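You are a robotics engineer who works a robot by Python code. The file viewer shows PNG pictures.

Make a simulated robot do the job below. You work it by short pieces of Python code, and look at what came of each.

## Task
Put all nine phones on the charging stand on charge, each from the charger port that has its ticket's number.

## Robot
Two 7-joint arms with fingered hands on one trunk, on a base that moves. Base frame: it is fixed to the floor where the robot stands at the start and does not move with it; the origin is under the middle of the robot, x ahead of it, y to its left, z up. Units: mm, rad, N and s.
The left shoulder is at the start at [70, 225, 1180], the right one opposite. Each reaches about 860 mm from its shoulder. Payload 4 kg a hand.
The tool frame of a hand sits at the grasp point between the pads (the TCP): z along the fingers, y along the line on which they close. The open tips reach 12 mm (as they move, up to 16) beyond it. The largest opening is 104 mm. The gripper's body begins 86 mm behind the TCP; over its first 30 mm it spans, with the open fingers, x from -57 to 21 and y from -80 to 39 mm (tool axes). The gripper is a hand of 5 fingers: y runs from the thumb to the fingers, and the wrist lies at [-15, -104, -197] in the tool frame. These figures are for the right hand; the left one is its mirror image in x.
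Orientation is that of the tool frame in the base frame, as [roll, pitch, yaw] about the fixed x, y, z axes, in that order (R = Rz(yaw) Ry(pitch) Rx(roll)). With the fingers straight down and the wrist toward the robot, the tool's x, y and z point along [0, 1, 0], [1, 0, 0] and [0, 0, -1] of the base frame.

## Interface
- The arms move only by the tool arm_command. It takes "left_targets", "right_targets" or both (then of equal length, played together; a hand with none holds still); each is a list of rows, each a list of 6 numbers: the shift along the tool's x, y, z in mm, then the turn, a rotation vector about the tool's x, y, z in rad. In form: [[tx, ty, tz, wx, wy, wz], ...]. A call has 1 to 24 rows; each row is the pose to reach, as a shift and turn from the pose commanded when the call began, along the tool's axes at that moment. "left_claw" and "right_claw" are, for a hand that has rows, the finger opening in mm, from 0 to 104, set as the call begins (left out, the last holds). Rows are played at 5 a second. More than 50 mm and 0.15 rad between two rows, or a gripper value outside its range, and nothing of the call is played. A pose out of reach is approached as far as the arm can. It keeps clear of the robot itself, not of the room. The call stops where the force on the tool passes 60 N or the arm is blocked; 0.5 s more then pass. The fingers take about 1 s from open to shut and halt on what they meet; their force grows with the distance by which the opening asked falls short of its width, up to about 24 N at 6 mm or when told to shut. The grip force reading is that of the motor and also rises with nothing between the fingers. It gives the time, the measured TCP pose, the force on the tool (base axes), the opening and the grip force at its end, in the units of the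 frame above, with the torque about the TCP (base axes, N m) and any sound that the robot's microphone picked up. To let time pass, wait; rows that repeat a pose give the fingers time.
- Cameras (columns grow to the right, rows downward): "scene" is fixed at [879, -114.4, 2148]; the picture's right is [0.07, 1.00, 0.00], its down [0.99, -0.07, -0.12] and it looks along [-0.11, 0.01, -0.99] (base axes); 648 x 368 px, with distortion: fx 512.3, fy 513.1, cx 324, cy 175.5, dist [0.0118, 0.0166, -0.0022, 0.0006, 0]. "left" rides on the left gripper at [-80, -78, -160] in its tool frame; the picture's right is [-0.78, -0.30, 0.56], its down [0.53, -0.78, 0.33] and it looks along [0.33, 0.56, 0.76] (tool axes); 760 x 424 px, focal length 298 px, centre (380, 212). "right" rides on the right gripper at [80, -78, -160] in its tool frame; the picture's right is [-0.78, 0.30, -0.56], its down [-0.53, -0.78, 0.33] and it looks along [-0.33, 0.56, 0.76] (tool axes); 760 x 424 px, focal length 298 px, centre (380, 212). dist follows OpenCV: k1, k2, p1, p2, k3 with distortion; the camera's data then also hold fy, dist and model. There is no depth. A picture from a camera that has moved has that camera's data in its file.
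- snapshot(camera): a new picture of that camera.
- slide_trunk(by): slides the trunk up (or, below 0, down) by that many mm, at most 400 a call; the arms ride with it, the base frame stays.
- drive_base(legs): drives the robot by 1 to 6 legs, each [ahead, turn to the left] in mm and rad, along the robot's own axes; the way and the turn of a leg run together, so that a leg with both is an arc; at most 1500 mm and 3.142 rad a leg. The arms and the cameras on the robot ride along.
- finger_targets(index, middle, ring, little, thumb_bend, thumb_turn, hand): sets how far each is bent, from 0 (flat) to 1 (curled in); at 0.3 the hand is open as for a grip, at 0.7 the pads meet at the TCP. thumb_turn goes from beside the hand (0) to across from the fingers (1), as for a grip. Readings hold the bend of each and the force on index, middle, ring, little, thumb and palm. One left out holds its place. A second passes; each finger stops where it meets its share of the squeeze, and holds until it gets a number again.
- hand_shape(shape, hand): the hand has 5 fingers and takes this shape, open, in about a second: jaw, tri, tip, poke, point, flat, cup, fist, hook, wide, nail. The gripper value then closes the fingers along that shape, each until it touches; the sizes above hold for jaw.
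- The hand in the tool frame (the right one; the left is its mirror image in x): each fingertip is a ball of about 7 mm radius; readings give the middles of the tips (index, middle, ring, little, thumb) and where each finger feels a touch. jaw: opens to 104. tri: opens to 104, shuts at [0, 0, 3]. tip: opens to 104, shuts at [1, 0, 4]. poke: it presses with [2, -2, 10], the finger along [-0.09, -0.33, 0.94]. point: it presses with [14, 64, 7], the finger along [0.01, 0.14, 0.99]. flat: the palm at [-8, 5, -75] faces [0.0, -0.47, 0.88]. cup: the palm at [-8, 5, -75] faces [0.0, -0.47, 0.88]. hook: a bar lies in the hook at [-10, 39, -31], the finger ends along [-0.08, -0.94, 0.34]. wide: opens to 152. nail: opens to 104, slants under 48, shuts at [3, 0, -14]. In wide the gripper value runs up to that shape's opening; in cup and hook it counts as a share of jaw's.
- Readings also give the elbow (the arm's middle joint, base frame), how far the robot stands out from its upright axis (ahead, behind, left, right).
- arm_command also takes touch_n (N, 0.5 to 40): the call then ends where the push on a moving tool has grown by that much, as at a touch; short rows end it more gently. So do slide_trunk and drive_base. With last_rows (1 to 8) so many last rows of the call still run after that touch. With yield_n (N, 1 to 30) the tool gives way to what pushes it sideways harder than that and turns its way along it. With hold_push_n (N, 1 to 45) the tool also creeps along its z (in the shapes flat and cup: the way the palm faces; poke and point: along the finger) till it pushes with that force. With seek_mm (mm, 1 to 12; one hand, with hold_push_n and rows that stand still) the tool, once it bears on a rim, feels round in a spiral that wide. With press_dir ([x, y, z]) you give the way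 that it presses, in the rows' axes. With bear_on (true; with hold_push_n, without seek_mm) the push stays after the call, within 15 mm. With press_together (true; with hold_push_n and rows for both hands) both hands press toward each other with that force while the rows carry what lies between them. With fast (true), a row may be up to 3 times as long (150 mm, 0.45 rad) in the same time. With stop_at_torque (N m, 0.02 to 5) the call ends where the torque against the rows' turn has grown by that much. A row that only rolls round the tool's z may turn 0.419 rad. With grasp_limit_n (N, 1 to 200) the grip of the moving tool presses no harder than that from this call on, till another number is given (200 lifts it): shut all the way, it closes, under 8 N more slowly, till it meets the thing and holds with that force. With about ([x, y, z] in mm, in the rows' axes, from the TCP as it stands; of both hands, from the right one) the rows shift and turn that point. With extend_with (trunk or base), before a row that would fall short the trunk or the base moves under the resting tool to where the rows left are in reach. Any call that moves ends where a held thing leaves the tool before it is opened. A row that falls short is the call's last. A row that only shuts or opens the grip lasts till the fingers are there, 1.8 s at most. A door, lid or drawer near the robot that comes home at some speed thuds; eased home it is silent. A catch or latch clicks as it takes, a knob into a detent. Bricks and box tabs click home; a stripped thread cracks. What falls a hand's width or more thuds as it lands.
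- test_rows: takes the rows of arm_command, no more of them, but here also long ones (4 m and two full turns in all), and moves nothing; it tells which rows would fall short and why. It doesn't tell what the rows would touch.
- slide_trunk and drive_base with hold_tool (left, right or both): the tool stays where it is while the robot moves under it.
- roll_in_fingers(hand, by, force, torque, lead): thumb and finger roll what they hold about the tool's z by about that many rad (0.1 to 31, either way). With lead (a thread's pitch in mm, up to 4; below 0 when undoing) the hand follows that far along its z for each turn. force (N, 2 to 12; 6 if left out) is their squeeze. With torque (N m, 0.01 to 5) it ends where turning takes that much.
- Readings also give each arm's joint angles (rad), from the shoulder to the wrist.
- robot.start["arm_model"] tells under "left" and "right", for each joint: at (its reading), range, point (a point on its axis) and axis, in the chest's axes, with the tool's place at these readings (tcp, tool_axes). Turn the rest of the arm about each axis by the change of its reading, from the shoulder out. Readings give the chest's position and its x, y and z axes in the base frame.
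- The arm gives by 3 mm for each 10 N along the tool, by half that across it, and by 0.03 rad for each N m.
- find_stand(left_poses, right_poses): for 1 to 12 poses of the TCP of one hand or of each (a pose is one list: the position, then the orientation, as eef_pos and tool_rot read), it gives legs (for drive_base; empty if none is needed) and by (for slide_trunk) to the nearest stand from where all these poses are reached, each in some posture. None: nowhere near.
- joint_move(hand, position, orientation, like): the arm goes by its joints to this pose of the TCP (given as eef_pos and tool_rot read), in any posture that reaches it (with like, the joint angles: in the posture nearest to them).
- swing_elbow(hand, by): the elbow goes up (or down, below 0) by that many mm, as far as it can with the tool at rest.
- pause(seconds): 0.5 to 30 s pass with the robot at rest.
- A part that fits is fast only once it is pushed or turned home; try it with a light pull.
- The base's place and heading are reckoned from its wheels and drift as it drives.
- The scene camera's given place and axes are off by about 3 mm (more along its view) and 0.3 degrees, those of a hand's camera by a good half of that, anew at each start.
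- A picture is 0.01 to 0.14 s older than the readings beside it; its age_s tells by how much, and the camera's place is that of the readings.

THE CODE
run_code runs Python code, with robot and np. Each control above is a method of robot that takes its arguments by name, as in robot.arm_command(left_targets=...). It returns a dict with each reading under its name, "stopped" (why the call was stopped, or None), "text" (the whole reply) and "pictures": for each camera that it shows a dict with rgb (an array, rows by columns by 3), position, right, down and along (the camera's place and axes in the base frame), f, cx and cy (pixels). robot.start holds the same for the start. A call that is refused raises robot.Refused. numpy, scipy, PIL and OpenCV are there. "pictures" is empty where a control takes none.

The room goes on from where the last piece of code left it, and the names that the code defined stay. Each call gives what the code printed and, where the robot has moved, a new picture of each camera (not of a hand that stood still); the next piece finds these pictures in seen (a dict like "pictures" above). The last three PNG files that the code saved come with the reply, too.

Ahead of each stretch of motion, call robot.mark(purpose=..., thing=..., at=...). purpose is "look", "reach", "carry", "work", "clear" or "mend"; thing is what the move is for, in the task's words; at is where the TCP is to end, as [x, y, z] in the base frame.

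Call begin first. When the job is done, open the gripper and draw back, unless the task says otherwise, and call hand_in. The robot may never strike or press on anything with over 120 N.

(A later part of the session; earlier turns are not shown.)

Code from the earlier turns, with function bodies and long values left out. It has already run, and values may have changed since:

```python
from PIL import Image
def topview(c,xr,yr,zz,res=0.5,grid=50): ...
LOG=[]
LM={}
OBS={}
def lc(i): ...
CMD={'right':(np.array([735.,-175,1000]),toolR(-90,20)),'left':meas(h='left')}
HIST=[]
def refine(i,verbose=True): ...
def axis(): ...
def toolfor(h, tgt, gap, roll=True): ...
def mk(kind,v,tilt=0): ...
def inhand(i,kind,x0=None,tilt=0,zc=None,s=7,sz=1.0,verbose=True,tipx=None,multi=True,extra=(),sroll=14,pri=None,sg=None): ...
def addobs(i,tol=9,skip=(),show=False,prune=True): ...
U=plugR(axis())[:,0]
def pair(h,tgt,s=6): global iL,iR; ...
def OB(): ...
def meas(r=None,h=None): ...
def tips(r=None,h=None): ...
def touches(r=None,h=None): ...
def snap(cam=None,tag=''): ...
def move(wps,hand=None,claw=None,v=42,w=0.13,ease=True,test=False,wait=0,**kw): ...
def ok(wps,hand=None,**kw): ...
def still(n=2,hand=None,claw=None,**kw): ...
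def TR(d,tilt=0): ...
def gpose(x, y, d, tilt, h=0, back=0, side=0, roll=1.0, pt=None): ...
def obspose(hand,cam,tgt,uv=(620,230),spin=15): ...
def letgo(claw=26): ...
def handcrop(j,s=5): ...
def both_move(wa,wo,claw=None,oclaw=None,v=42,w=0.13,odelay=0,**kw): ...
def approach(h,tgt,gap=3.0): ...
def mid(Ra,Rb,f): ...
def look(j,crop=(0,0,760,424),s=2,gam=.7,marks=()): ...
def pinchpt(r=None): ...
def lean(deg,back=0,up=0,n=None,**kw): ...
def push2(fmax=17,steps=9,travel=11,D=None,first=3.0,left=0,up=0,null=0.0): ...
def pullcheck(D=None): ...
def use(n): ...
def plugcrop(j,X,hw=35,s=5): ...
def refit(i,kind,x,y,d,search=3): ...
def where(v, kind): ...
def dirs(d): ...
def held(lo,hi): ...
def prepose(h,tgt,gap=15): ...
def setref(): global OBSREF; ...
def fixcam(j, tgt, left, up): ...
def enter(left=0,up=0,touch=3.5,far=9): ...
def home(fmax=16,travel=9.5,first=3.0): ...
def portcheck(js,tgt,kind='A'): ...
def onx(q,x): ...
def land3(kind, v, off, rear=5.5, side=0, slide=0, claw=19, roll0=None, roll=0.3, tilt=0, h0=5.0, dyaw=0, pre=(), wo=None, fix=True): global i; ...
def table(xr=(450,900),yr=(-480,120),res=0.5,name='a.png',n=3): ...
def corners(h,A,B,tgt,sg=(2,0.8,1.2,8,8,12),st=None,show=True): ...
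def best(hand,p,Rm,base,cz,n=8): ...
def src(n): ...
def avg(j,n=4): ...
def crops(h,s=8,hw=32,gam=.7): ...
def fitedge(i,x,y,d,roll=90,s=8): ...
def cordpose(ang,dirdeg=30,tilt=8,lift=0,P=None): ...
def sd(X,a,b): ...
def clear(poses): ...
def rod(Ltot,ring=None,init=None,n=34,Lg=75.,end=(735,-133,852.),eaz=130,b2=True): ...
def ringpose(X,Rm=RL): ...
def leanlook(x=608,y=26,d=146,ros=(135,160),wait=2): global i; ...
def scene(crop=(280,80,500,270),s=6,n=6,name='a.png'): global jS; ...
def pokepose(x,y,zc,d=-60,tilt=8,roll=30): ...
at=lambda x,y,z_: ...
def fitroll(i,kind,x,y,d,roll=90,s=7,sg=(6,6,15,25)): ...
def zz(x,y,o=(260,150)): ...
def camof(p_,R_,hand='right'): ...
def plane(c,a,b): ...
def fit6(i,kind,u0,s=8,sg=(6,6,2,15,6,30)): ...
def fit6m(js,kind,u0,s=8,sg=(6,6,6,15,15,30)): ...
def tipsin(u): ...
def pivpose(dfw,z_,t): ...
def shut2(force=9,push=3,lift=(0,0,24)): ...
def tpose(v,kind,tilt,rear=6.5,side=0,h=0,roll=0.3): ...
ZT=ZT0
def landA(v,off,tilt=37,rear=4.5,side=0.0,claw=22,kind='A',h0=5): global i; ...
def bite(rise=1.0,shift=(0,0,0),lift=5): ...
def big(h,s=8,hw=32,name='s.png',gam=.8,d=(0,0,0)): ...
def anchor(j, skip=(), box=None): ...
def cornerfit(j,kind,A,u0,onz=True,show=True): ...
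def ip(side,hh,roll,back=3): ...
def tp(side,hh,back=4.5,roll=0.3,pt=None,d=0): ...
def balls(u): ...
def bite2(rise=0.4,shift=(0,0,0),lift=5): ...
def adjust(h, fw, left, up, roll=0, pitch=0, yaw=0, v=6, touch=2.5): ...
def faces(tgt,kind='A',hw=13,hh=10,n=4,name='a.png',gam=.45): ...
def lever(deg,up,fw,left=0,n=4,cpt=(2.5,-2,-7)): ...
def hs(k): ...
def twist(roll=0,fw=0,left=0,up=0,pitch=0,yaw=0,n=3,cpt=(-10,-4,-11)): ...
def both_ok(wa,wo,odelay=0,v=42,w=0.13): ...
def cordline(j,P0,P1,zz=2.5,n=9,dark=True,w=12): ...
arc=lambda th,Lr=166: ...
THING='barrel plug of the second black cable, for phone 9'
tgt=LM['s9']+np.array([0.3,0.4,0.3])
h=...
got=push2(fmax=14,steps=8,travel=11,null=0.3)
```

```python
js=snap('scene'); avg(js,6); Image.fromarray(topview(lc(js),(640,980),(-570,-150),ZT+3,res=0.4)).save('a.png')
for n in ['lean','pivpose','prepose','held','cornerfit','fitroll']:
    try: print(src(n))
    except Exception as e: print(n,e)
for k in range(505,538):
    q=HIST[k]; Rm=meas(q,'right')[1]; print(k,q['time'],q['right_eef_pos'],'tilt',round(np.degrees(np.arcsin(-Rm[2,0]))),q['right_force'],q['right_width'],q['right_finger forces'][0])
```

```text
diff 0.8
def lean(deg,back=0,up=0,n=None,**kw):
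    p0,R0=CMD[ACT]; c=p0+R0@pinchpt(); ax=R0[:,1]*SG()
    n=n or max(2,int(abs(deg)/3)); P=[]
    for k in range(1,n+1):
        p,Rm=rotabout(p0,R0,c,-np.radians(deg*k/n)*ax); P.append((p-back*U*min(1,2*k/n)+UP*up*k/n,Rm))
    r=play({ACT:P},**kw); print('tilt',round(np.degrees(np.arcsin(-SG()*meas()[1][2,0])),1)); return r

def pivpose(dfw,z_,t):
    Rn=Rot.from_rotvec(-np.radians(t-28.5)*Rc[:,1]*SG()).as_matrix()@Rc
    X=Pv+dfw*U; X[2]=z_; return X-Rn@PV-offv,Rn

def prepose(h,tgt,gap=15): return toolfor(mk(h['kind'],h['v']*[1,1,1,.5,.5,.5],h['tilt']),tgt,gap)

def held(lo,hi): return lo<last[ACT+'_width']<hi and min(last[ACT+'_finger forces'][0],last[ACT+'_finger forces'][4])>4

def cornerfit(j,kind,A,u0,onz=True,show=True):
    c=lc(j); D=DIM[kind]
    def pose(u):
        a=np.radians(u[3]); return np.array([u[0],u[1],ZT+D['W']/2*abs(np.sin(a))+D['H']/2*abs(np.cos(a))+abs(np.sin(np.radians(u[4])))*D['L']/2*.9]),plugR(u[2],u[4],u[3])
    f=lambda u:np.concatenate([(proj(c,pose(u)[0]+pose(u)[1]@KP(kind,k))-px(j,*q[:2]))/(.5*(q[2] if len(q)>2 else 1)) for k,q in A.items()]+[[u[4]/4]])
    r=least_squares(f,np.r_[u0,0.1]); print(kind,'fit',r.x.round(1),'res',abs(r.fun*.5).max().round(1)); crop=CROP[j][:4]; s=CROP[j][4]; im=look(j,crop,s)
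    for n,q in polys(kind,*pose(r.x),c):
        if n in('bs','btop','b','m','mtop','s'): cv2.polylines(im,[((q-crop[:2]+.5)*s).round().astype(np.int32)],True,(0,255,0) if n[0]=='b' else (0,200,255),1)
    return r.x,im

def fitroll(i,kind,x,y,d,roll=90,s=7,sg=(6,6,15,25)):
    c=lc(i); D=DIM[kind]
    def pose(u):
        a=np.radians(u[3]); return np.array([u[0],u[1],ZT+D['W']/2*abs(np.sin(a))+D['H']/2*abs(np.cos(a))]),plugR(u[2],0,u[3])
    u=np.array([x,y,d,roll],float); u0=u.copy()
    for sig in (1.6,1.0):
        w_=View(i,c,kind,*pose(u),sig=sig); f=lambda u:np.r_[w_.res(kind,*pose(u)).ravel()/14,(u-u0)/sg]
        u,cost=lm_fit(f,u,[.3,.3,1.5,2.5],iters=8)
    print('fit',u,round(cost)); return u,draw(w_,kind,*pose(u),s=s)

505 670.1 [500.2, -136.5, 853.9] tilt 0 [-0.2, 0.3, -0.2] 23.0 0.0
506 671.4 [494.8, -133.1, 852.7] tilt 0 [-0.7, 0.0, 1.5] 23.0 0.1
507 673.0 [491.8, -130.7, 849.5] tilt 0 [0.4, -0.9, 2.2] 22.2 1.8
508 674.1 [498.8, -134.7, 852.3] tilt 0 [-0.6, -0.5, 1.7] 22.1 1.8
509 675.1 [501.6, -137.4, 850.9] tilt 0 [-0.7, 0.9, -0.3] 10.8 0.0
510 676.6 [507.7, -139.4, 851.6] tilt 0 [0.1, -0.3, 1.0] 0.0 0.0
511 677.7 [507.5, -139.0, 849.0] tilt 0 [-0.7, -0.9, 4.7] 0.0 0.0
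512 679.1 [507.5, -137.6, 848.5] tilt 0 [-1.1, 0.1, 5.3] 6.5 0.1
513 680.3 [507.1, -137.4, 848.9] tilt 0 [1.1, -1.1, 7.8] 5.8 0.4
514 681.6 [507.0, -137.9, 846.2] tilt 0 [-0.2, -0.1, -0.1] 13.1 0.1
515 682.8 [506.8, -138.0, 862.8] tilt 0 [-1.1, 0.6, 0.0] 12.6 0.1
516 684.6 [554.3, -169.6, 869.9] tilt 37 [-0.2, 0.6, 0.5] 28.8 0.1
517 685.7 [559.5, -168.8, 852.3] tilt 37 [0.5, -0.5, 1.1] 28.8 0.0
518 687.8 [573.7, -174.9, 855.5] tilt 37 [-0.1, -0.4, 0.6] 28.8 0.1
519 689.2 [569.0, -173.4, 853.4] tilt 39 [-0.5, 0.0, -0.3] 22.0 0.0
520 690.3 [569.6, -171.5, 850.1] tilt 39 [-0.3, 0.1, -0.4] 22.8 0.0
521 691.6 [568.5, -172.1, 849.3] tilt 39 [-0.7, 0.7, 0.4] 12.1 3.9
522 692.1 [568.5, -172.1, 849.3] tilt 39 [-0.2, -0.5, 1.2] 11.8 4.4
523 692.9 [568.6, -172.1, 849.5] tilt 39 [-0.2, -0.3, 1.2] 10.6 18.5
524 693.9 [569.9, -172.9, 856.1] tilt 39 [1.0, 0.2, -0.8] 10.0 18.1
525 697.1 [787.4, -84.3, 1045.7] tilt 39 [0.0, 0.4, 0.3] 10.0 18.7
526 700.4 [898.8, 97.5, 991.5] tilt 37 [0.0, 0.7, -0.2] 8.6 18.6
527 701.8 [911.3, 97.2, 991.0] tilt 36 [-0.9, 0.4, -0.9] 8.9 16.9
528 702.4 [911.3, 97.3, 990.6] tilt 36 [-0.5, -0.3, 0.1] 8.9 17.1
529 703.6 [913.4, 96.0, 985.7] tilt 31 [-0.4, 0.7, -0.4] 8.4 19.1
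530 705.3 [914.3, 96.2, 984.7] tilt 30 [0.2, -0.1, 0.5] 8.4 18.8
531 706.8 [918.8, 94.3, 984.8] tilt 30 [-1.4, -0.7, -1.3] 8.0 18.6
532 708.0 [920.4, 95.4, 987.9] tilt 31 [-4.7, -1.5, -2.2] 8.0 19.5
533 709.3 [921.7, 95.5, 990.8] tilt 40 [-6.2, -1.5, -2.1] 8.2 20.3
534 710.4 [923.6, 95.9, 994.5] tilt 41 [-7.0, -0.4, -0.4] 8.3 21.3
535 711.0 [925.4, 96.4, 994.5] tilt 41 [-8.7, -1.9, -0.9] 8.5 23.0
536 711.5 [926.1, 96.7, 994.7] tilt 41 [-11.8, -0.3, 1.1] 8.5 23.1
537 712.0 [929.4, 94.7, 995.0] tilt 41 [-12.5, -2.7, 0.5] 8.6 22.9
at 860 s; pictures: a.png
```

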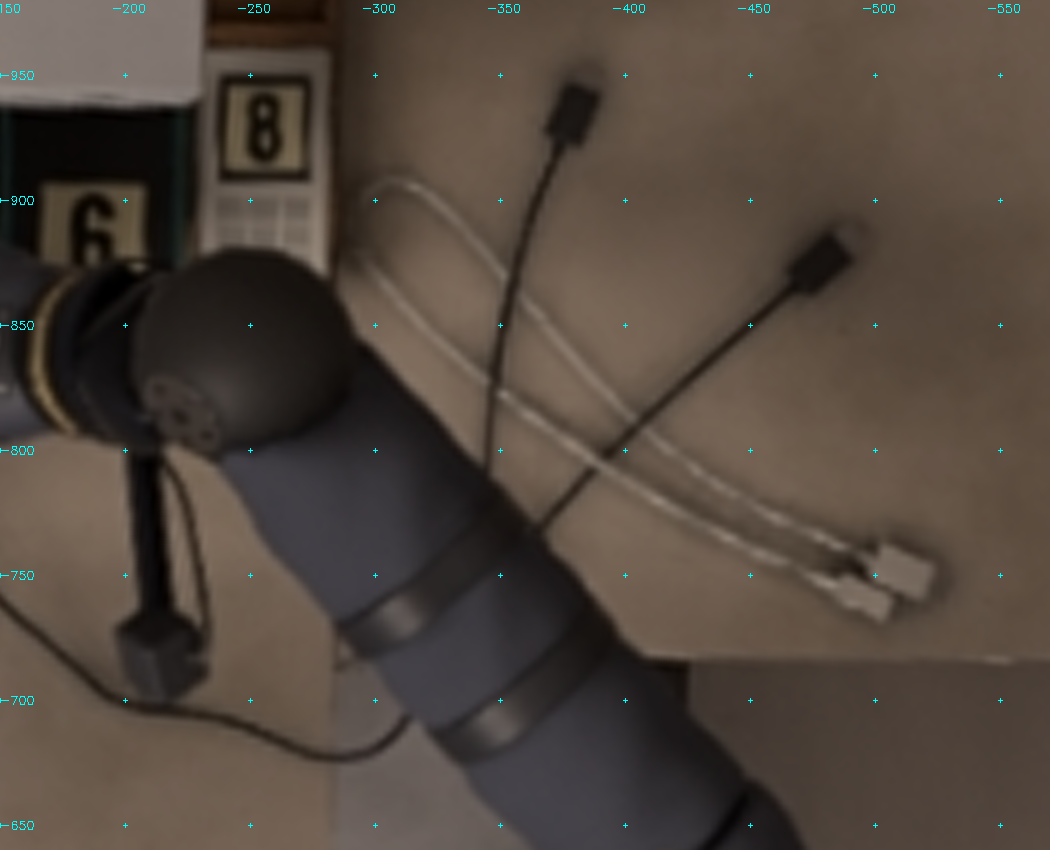

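```python
THING='USB-A plug of the cable from phone 8, for port 8'; DEST=(LM['p8']+[-6,0,0]).round(0).tolist()
p0,R0=CMD['right']; pg,Rg=gpose(934,-379,-22,39,h=30,back=2)
wa=[(p0+[-5,-2,25],R0),((808,-170,965),TR(0,5)),((835,-290,985),TR(-10,20)),((910,-368,935),TR(-20,36)),(pg,Rg)]
po,Ro=obspose('left',(705,LM['p8'][1]+66,1100),LM['p8']+[-16,0,0]); pl,Rl=CMD['left']; wo=[((pl+po)/2+[-8,0,14],mid(Rl,Ro,.5)),(po,Ro)]
if both_ok(wa,wo,odelay=3):
    robot.mark(purpose='reach',thing=THING,at=(pg-[0,0,30]).round(0).tolist())
    r=both_move(wa,wo,claw=22,odelay=3,v=36); print(r['right_elbow'],r['left_elbow'])
    i=snap(); print(addobs(i)); refine(i,False); v,off,im=refit(i,'A',934,-379,-22,search=6); Image.fromarray(im).save('s.png')
    j=setref(); print([k[1] for k in OBS if k[0]==j]); tgt=LM['p8'].copy(); iR=iL=j; faces(tgt,'A',name='f.png')
```

```text
every row is in reach min tcp gap 152
r t 863.7  pos [939.7, -380.6, 878.0] F [0.4, 0.4, 0.2] w 23.2 ff 0.0 0.1
l t 863.7  pos [894.8, -24.8, 1098.6] F [-1.1, 0.6, 0.3] w 16.4 ff 0.0 0.1
[498.4, -471.7, 1133.5] [642.9, 335.3, 1121.4]
[]
plug [ 934.78 -378.38  -23.03] off [-0.01  0.61  0.71]
pic 1246 ['p6', 'p8', 'p9'] shift [ 1.4  1.8 -0.3] rot [-1.  -0.4 -1. ] rms 0.16
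['p6', 'p8', 'p9']
at 864 s; pictures: scene, right, left, s.png, f.png
```

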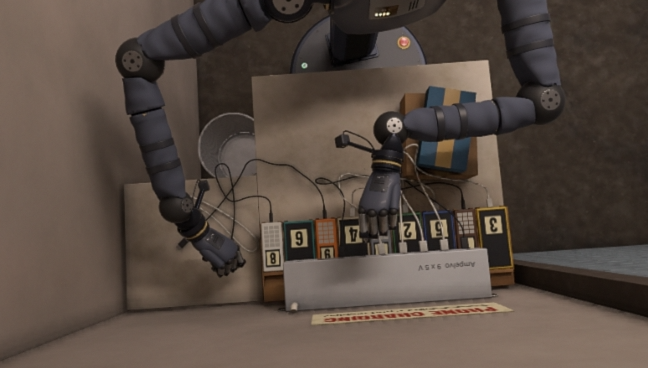

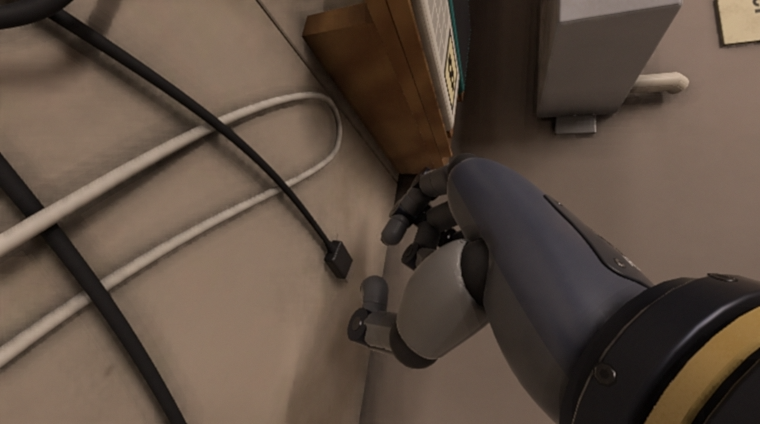

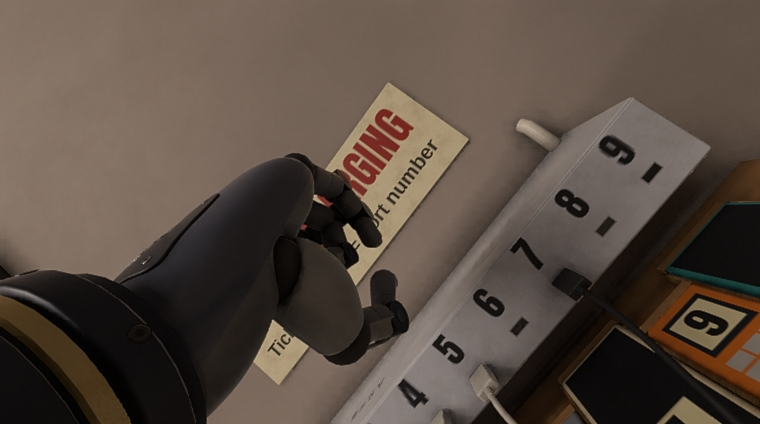

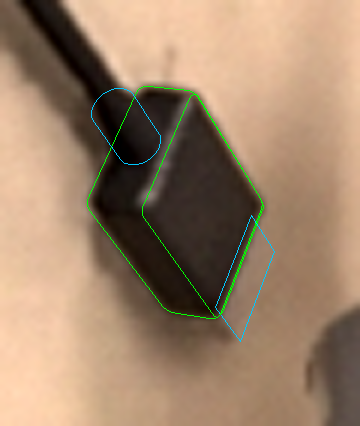

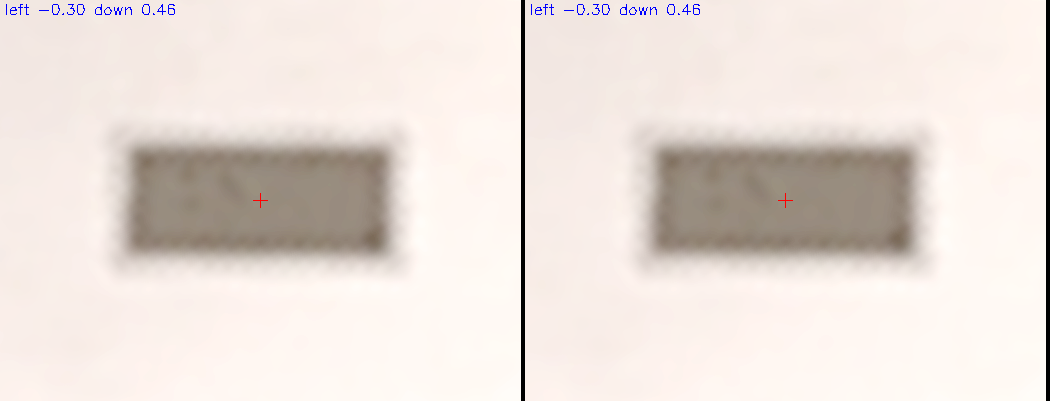

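```python
v,off=landA(v,off,tilt=39,rear=4.5,side=0,claw=22)
```

```text
r t 865.2  pos [939.1, -381.7, 852.1] F [0.3, -0.5, 0.2] w 23.2 ff 0.0 0.1
plug [ 932.22 -380.26  -23.36] off [-0.45 -1.26 -1.35]
pads from rear, side, height [ 7.   1.  11.4]
r t 866.5 stopped in row 4 touch pos [937.8, -380.9, 850.1] F [0.9, 0.7, 0.4] w 22.8 ff 0.0 1.0
tips [  2.8  18.1 -14. ] [  1.7 -19.3 -14.5]
touch [(4, [8.1, -14.1, -6.7], [923, -390, 850])]
plug [ 932.78 -378.39  -23.63] off [ 0.37  0.97 -1.92]
pads from rear, side, height [5.8 0.6 8.2]
hand dir -23.9
at 866 s; pictures: scene, right, s.png
```

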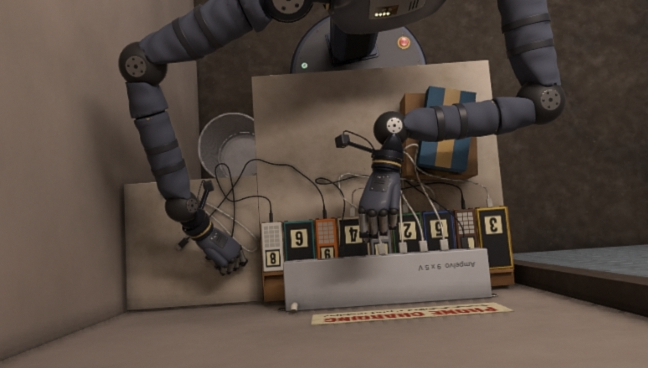

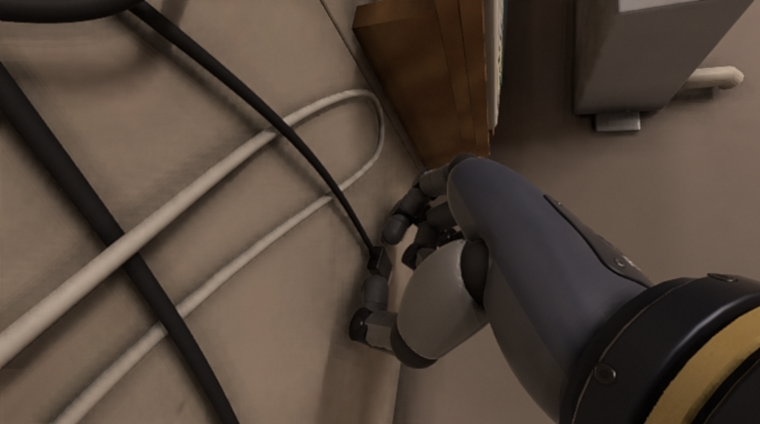

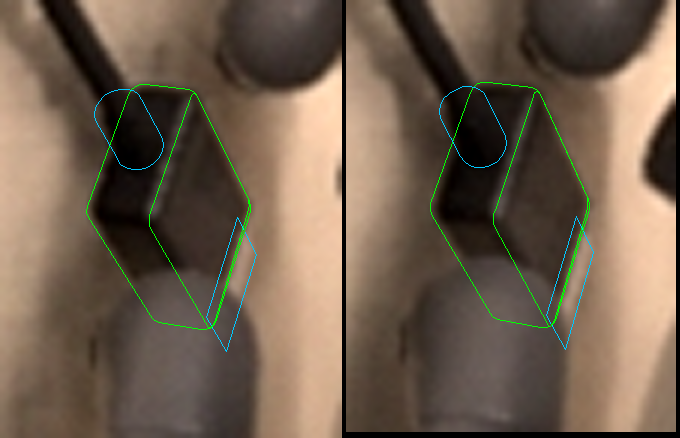

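```python
print(CMD['right'][0]); ic=bite2(0.3); h=mk('A',[0,-1,-3.5,0,4,0],39)
h=inhand(ic,'A',x0=h['v'],tilt=39,multi=False,pri=h['v'],sg=[3,1,1.5,6,10,8]); Image.fromarray(h['im']).save('o.png')
```

```text
[ 937.09 -379.97  850.1 ]
r t 867.8  pos [937.3, -381.1, 849.8] F [0.3, 0.0, 1.6] w 13.4 ff 3.2 2.7
r t 868.1  pos [937.3, -381.2, 849.8] F [0.2, 1.1, 0.6] w 13.2 ff 3.3 2.9
tips [  3.2  12.5 -14. ] [  3.5 -14.  -16.2]
touch [(0, [4.8, 8.4, -11.9], [930, -369, 856]), (4, [4.9, -7.8, -13.5], [923, -384, 857])]
r t 869.0  pos [936.4, -381.6, 849.8] F [1.2, -0.2, 2.2] w 11.8 ff 9.3 7.8
tips [  4.3  11.9 -14.1] [  4.  -13.9 -14.9]
touch [(0, [3.2, 7.2, -9.8], [931, -372, 856]), (4, [1.6, -8.6, -11.7], [925, -386, 858])]
r t 869.8  pos [936.3, -381.0, 852.6] F [0.2, 0.2, 0.3] w 11.1 ff 8.5 8.5
tips [  4.   12.1 -13.1] [  4.  -13.9 -14.9]
touch [(0, [1.6, 7.1, -10.2], [932, -372, 860]), (4, [1.5, -9.1, -11.9], [925, -386, 861])]
inhand 1251 [ -1.29   0.49  -2.98   5.29   6.77 -12.94] prior [ 0.  -1.  -3.5] tip [-18.31   2.34   7.74] cost 119
at 870 s; pictures: scene, right, t.png, o.png
```

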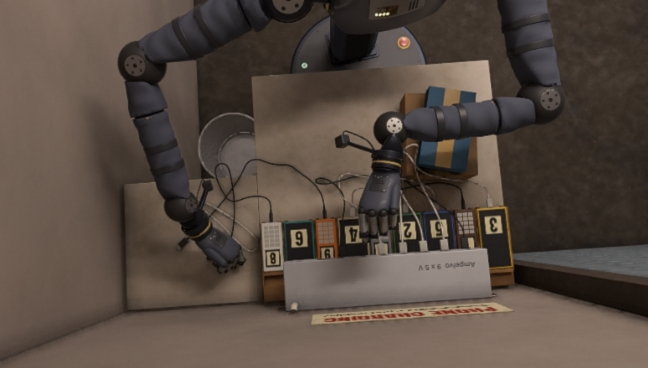

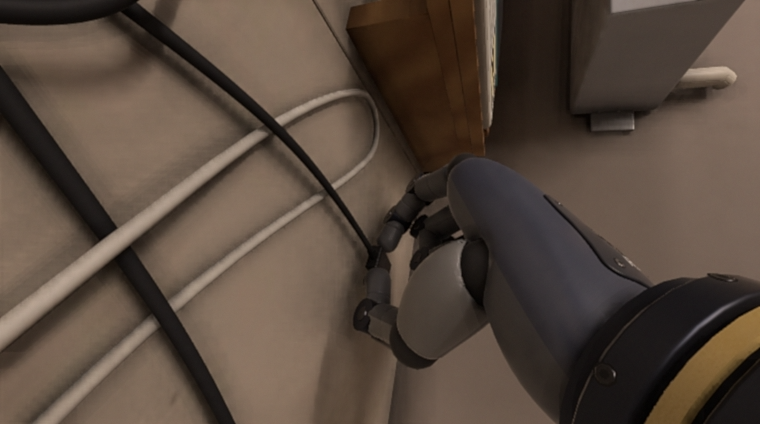

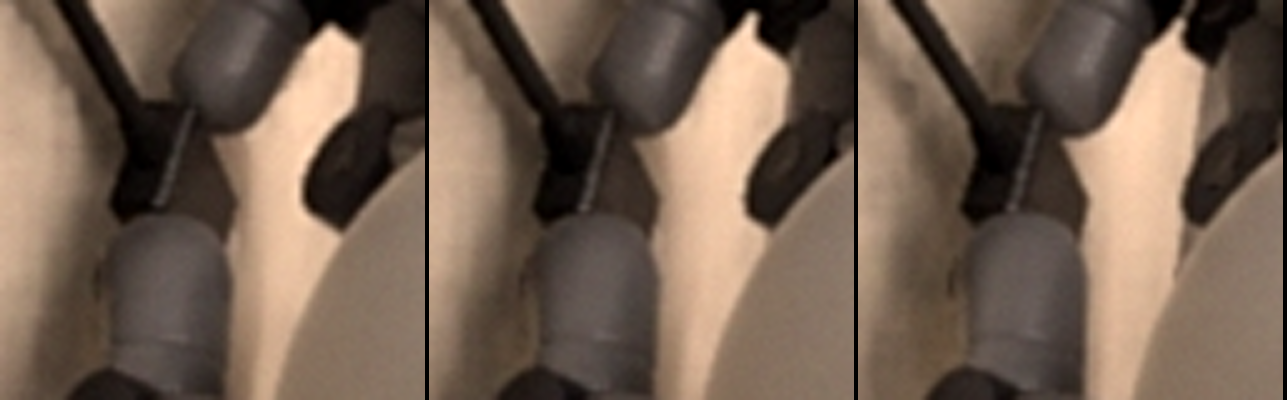

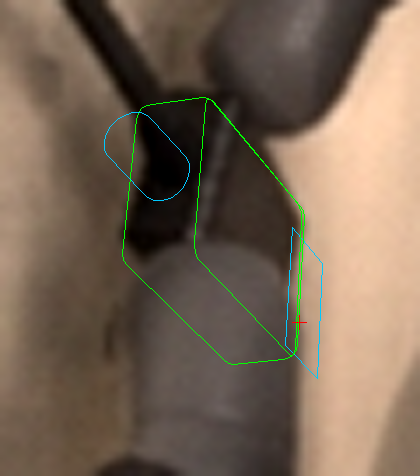

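```python
for k in range(380,len(HIST)):
    q=HIST[k]; 
    for hd in('right','left'):
        p=q[hd+'_eef_pos']; Rm=meas(q,hd)[1]; tl=np.degrees(np.arcsin(abs(Rm[2,0])))
        if 30<tl<45 and p[2]<930 and q[hd+'_finger forces'][0]>2.5 and q[hd+'_finger forces'][4]>2.5 and (p[2]<862 or 910<p[2]<925):
            t=q.get(hd+'_touch'); print(k,hd[0],p,round(tl),q[hd+'_width'],q[hd+'_finger forces'][0],q[hd+'_fingertips'][0],q[hd+'_fingertips'][4],t and (t[0],t[4]))
```

```text
383 l [905.6, 304.4, 913.3] 35 11.3 3.9 [-3.2, 11.6, -12.7] [-2.2, -14.5, -15.0] ([-2.2, 7.3, -10.9], [-1.4, -8.4, -10.5])
384 l [905.0, 304.0, 914.0] 35 9.8 19.2 [-3.2, 11.6, -12.7] [-3.3, -14.2, -15.6] ([-0.2, 7.0, -8.5], [0.6, -9.1, -6.8])
385 l [904.9, 305.1, 919.2] 35 9.6 18.9 [-3.2, 11.6, -12.7] [-3.9, -15.4, -14.3] ([0.0, 7.6, -7.2], [-1.1, -9.7, -8.6])
418 l [491.9, 306.3, 849.4] 37 11.5 4.4 [-3.5, 12.0, -13.0] [-3.2, -14.7, -15.3] ([-1.7, 7.0, -11.1], [-3.0, -8.7, -10.4])
419 l [492.0, 306.2, 849.8] 37 10.1 19.4 [-3.5, 12.0, -13.0] [-3.2, -14.7, -15.3] ([0.2, 7.6, -9.4], [0.2, -8.2, -9.6])
420 l [490.9, 305.9, 855.3] 37 9.2 18.8 [-3.5, 12.0, -13.0] [-3.2, -14.5, -13.6] ([-0.1, 5.8, -7.9], [-1.6, -10.5, -8.5])
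521 r [568.5, -172.1, 849.3] 39 12.1 3.9 [2.6, 12.1, -14.1] [3.5, -14.4, -15.1] ([0.0, 7.0, -10.6], [3.5, -9.5, -13.4])
522 r [568.5, -172.1, 849.3] 39 11.8 4.4 [3.0, 12.7, -14.4] [2.4, -14.9, -15.4] ([2.1, 7.2, -11.2], [3.4, -9.0, -12.9])
523 r [568.6, -172.1, 849.5] 39 10.6 18.5 [4.1, 11.9, -13.5] [2.4, -14.9, -15.4] ([-0.3, 6.4, -9.0], [1.6, -9.0, -10.0])
524 r [569.9, -172.9, 856.1] 39 10.0 18.1 [4.1, 11.9, -13.5] [2.3, -14.4, -15.1] ([1.0, 7.9, -8.8], [1.1, -9.6, -10.4])
656 r [937.3, -381.1, 849.8] 39 13.4 3.2 [3.2, 12.5, -14.0] [2.7, -13.8, -16.4] ([3.8, 8.2, -11.8], [3.1, -8.2, -13.8])
657 r [937.3, -381.2, 849.8] 39 13.2 3.3 [3.2, 12.5, -14.0] [3.5, -14.0, -16.2] ([4.8, 8.4, -11.9], [4.9, -7.8, -13.5])
658 r [936.4, -381.6, 849.8] 39 11.8 9.3 [4.3, 11.9, -14.1] [4.0, -13.9, -14.9] ([3.2, 7.2, -9.8], [1.6, -8.6, -11.7])
659 r [936.3, -381.0, 852.6] 39 11.1 8.5 [4.0, 12.1, -13.1] [4.0, -13.9, -14.9] ([1.6, 7.1, -10.2], [1.5, -9.1, -11.9])
at 870 s; pictures: none, as the robot has not moved
```

```python
r=still(3,claw=0,grasp_limit_n=22); tips(); touches(); ic=snap(); Image.fromarray(handcrop(ic)).save('t.png')
```

```text
r t 870.5  pos [936.5, -381.0, 852.7] F [-0.2, -0.3, 0.6] w 11.0 ff 8.5 8.4
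tips [  4.   12.1 -13.1] [  1.5 -14.7 -14.9]
touch [(0, [1.4, 6.9, -10.2], [932, -372, 860]), (4, [2.4, -9.6, -12.5], [924, -386, 861])]
at 871 s; pictures: scene, t.png
```

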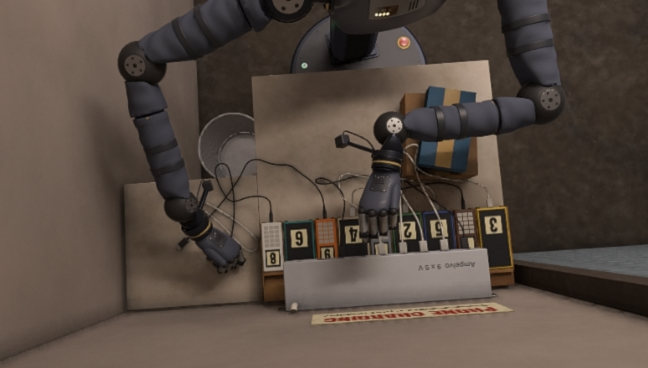

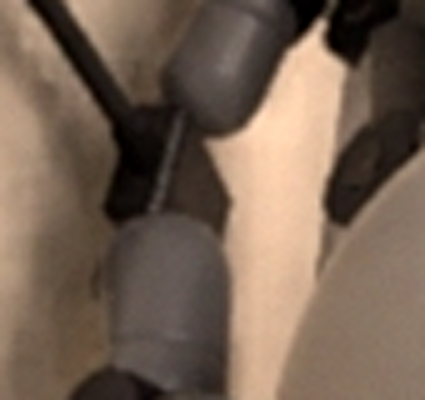

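```python
for k in list(range(160,179))+list(range(186,201))+list(range(230,244)):
    q=HIST[k]; hd='right'; p=q[hd+'_eef_pos']; Rm=meas(q,hd)[1]; tl=np.degrees(np.arcsin(abs(Rm[2,0]))); t=q.get(hd+'_touch')
    if q[hd+'_finger forces'][0]>2.5: print(k,p,round(tl),q[hd+'_width'],q[hd+'_finger forces'][0],q[hd+'_force'],t and (t[0],t[4]))
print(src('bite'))
```

```text
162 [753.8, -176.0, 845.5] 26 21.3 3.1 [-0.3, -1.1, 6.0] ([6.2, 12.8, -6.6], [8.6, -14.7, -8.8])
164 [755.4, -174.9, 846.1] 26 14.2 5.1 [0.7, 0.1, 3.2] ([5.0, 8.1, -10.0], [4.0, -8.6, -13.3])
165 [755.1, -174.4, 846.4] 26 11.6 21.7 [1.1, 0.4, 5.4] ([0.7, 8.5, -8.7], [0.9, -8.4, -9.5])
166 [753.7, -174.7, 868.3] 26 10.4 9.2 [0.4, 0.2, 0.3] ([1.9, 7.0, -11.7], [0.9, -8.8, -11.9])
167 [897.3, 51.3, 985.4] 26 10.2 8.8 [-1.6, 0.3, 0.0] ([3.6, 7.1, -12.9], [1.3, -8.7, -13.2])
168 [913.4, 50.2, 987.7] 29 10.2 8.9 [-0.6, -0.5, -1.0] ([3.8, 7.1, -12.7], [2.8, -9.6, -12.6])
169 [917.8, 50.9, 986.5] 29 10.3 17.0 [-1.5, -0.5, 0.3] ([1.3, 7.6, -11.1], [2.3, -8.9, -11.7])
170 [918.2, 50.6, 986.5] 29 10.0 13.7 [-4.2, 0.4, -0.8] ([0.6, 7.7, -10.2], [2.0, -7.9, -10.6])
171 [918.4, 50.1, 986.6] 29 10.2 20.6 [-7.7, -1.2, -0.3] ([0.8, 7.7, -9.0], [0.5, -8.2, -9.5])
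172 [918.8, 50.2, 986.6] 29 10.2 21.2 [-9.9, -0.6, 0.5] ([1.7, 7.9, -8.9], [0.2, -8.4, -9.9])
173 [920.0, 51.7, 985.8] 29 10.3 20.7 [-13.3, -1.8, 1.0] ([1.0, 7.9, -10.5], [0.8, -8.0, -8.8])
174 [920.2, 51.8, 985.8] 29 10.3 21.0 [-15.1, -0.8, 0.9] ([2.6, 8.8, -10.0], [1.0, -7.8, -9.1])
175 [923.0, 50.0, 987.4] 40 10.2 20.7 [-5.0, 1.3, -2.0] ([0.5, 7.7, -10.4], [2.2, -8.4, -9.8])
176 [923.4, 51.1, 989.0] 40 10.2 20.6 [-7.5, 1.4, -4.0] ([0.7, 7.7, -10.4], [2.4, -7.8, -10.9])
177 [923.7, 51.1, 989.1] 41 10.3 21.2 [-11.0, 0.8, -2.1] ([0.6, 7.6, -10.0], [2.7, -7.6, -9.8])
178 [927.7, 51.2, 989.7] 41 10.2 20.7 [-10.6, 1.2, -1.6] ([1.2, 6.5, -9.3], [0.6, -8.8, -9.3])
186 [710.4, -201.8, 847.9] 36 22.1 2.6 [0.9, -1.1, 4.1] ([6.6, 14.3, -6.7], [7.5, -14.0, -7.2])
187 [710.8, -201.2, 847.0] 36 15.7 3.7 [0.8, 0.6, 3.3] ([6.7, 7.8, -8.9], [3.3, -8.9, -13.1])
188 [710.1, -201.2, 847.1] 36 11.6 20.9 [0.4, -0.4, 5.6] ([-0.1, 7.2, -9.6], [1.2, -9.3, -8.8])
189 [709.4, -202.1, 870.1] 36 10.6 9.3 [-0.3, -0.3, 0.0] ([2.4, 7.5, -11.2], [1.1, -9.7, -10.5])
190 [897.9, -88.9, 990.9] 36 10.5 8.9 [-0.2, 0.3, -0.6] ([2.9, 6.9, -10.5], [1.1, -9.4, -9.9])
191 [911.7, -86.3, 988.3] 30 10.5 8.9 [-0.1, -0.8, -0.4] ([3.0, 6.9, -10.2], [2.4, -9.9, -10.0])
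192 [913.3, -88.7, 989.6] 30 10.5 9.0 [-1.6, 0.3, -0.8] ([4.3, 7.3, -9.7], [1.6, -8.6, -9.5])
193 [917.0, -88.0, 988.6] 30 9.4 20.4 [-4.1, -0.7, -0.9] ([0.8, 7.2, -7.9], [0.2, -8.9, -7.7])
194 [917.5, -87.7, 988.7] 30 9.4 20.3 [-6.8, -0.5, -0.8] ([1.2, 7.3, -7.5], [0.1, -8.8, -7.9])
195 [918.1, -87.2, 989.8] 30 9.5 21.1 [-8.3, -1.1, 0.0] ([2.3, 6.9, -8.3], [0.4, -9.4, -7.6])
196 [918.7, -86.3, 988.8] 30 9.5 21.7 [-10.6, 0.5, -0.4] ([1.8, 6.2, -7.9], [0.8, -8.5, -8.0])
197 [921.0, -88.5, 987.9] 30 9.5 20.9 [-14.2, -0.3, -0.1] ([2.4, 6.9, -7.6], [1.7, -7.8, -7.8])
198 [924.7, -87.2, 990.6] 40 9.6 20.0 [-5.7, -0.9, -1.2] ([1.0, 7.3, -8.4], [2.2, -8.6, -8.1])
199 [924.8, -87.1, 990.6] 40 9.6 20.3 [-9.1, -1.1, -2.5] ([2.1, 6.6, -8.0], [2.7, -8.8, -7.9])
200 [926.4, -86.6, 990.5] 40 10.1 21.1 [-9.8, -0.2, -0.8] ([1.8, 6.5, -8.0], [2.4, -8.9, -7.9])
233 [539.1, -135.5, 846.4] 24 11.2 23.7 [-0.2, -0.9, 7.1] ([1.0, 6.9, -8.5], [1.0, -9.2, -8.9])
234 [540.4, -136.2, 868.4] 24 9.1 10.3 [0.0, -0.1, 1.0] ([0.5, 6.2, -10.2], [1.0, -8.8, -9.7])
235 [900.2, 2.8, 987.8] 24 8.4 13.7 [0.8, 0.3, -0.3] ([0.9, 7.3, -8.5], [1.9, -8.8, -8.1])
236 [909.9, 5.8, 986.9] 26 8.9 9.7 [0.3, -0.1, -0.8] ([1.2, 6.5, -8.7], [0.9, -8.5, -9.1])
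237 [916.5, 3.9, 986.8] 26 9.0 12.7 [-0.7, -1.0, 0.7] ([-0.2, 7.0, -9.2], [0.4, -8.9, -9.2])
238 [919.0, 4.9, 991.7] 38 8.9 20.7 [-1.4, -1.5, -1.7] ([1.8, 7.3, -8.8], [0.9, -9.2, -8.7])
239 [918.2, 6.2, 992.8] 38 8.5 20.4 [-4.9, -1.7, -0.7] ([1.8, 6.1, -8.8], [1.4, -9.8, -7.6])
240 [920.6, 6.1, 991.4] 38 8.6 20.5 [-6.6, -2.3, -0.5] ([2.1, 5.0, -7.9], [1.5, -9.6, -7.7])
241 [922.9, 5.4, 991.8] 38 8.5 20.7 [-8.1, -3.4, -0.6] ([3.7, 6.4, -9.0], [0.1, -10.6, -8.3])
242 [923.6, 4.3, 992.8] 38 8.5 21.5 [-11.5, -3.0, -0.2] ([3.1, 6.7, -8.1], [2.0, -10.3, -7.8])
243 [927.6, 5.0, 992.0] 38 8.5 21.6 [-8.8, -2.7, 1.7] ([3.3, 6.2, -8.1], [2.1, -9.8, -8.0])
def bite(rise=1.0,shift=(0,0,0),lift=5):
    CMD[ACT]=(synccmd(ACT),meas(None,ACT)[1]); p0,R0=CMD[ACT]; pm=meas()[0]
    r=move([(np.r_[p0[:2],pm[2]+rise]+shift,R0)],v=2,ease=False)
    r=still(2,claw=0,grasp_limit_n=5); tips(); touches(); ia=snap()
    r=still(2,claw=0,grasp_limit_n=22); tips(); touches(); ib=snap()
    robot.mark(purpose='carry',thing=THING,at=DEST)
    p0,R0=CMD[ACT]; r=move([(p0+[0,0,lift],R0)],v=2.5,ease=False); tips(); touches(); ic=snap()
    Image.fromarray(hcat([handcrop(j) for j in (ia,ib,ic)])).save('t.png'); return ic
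at 871 s; pictures: none, as the robot has not moved
```

```python
h=mk('A',[-1,-1,-4,0,3,0],39)
wa=[((918,-370,890),TR(-20,41)),((882,-335,950),TR(-5,45)),((872,-280,985),TR(12,49)),((876,-225,1000),TR(20,50))]
robot.mark(purpose='carry',thing=THING,at=DEST)
if ok(wa): r=move(wa,v=18,w=0.08); tips(); touches(); print(r['right_elbow'])
ic=snap(); Image.fromarray(handcrop(ic)).save('t.png'); js=snap('scene'); Image.fromarray(topview(lc(js),(640,980),(-570,-100),ZT+3,res=0.45)).save('a.png')
```

```text
r t 873.8  pos [875.8, -226.9, 998.0] F [0.2, -0.4, 0.1] w 10.8 ff 8.4 8.2
tips [  3.8  12.2 -13.5] [  4.2 -13.3 -15.3]
touch [(0, [3.0, 6.4, -10.8], [864, -224, 1003]), (4, [2.4, -9.5, -10.7], [870, -239, 1003])]
[488.9, -479.0, 1157.0]
at 874 s; pictures: scene, right, t.png, a.png
```

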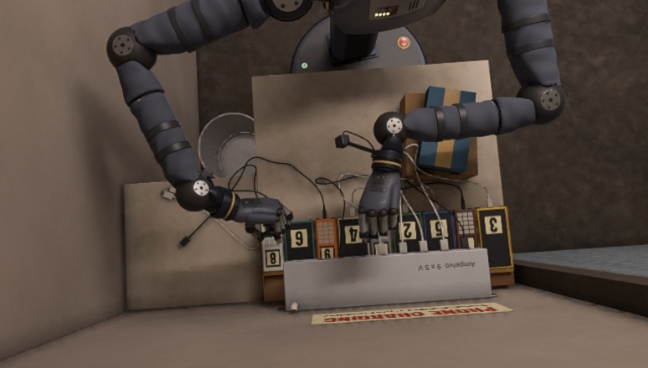

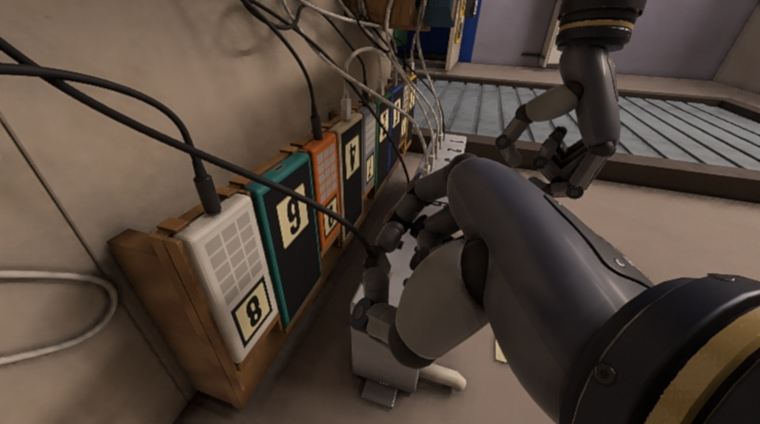

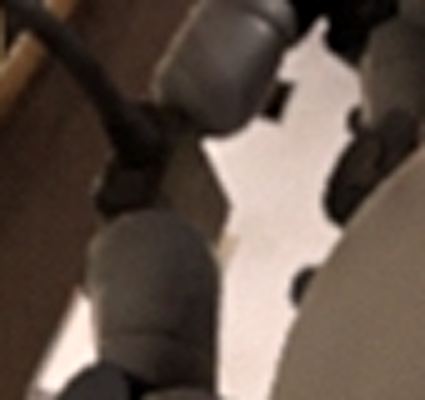

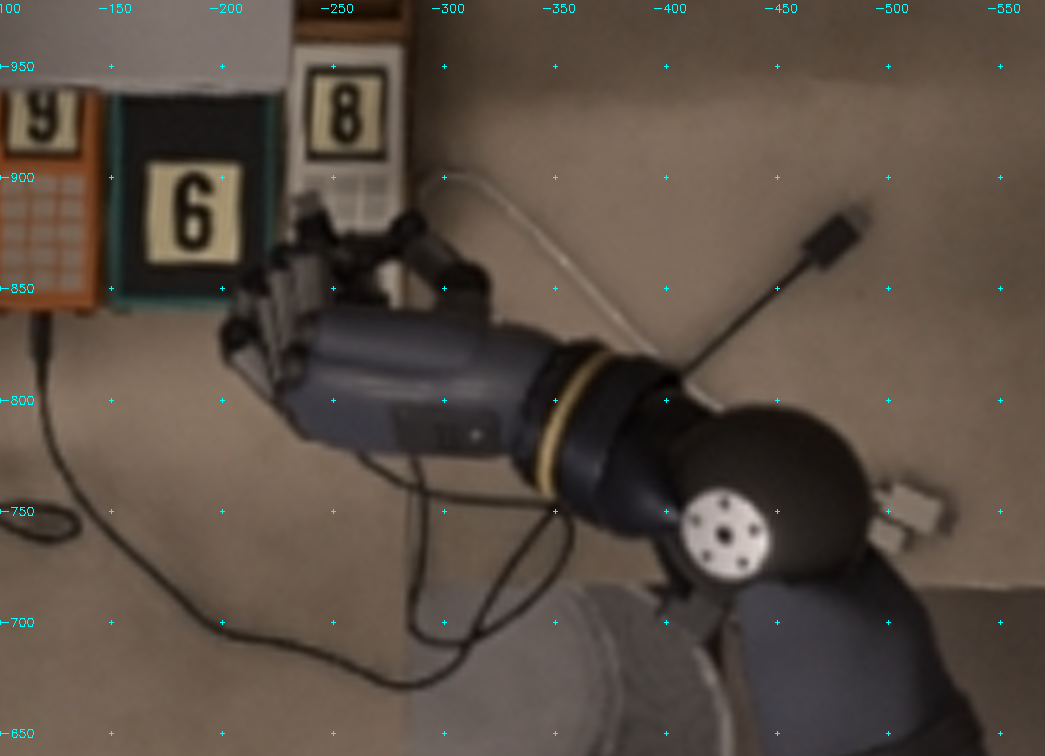

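```python
p1,R1=toolfor(mk('A',[-1,-1,-4,0,4,0],39),tgt,16); print(p1)
wa=[((888,-170,1006),TR(18,48)),((899,-130,1003),TR(8,42)),(p1,R1)]
if ok(wa):
    r=move(wa,v=16,w=0.08); tips(); touches(); print(r['right_elbow'])
    iR=snap(); iL=snap(OB()); addobs(iR); refine(iR,False); anchor(iL); big(h,gam=.55); print(LOG[iL].get('anch'),[k[1] for k in OBS if k[0]==iR])
```

```text
[ 898.19 -132.66  990.6 ]
r t 876.3  pos [899.2, -132.6, 989.8] F [0.5, -0.2, -0.1] w 10.7 ff 8.2 8.1
tips [  3.8  12.2 -13.5] [  4.2 -13.3 -15.3]
touch [(0, [2.3, 7.0, -9.4], [892, -126, 996]), (4, [2.5, -8.8, -10.3], [891, -141, 997])]
[564.2, -441.1, 1136.2]
(5, array([0.1, 0.1, 0.2])) ['s6', 't6', 't9', 't4']
at 876 s; pictures: scene, right, s.png
```

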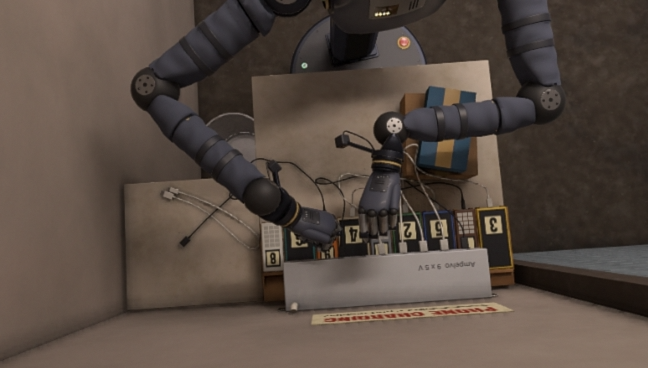

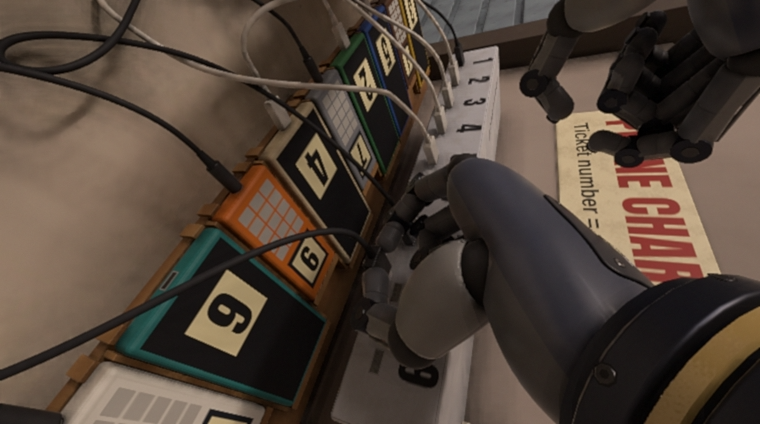

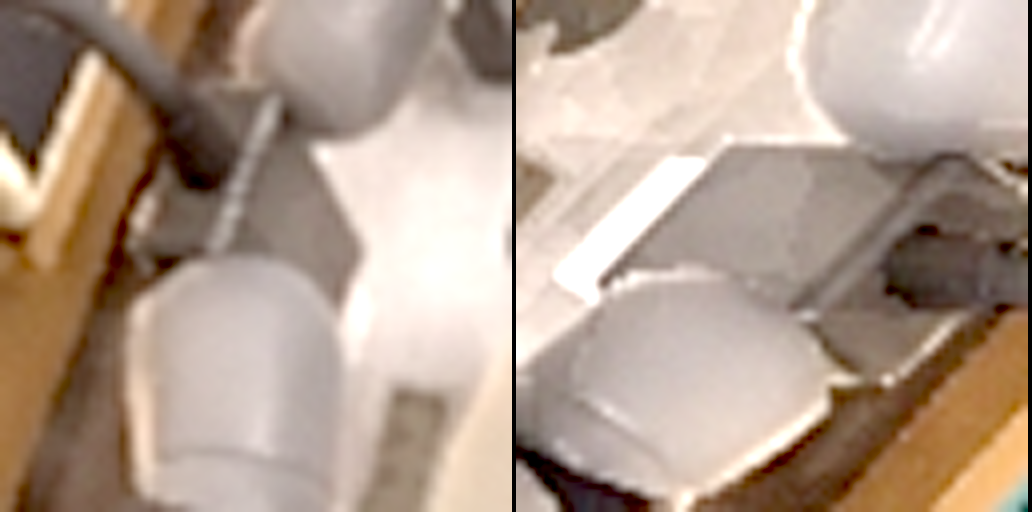

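```python
h=corners(h,{'RL':(280,95),'FL':(362,248),'RR':(210,262,2),'RRb':(140,245,1.5),'RLb':(195,88,2)},{'FR':(730,143),'FL':(598,285),'RR':(945,155,1.5),'RL':(795,308),'RLb':(880,378,1.5),'TR':(668,157),'TL':(555,272)},tgt,sg=(2,1,1.5,8,10,10))
```

```text
corners [ 0.36 -0.71 -4.05 -1.15  1.71  1.52] tool shift [ 0.35 -1.36  0.13] tip [-15.7   -1.11   8.19] res 1.3
tip vs socket (in,left,up) [-15.   -1.5  -2.8] roll,pitch-up,yaw [ 1.4 -2.3 -1.6]
at 876 s; pictures: o.png
```

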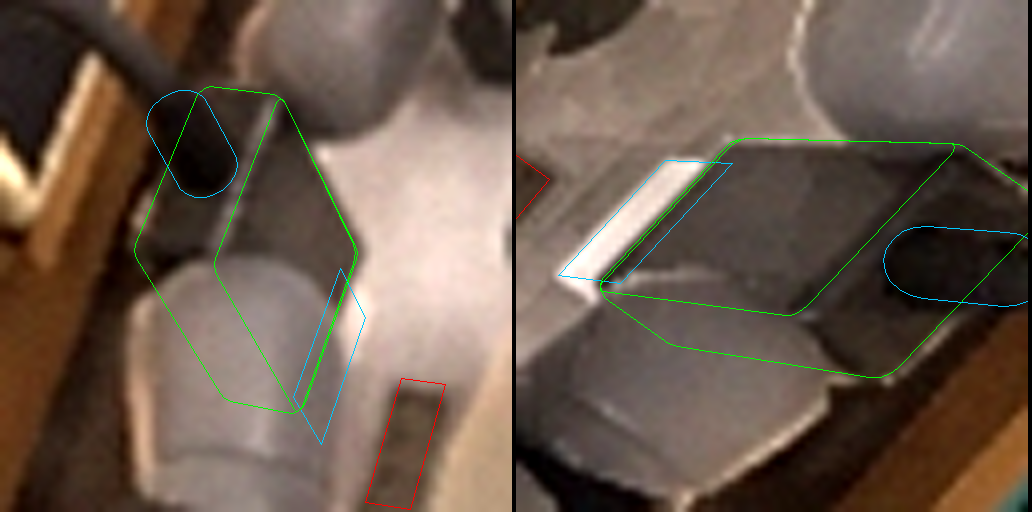

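```python
r=adjust(h,12,1.2,2.3,roll=-0.8,pitch=1.0,yaw=1.0); pair(h,tgt); faces(tgt,'A',name='f.png')
```

```text
r t 877.6  pos [911.2, -132.8, 991.5] F [-0.2, -0.3, -0.2] w 11.3 ff 8.5 8.4
tips [  3.8  12.2 -13.5] [  3.7 -14.8 -14.5]
tool [ 911.83 -132.8   990.76] cmd [ 910.22 -131.87  992.58]
tip vs socket (in,left,up) [-3.6  0.  -1.1] roll,pitch-up,yaw [ 0.9 -1.3 -0.6]
at 878 s; pictures: scene, right, s.png, f.png
```

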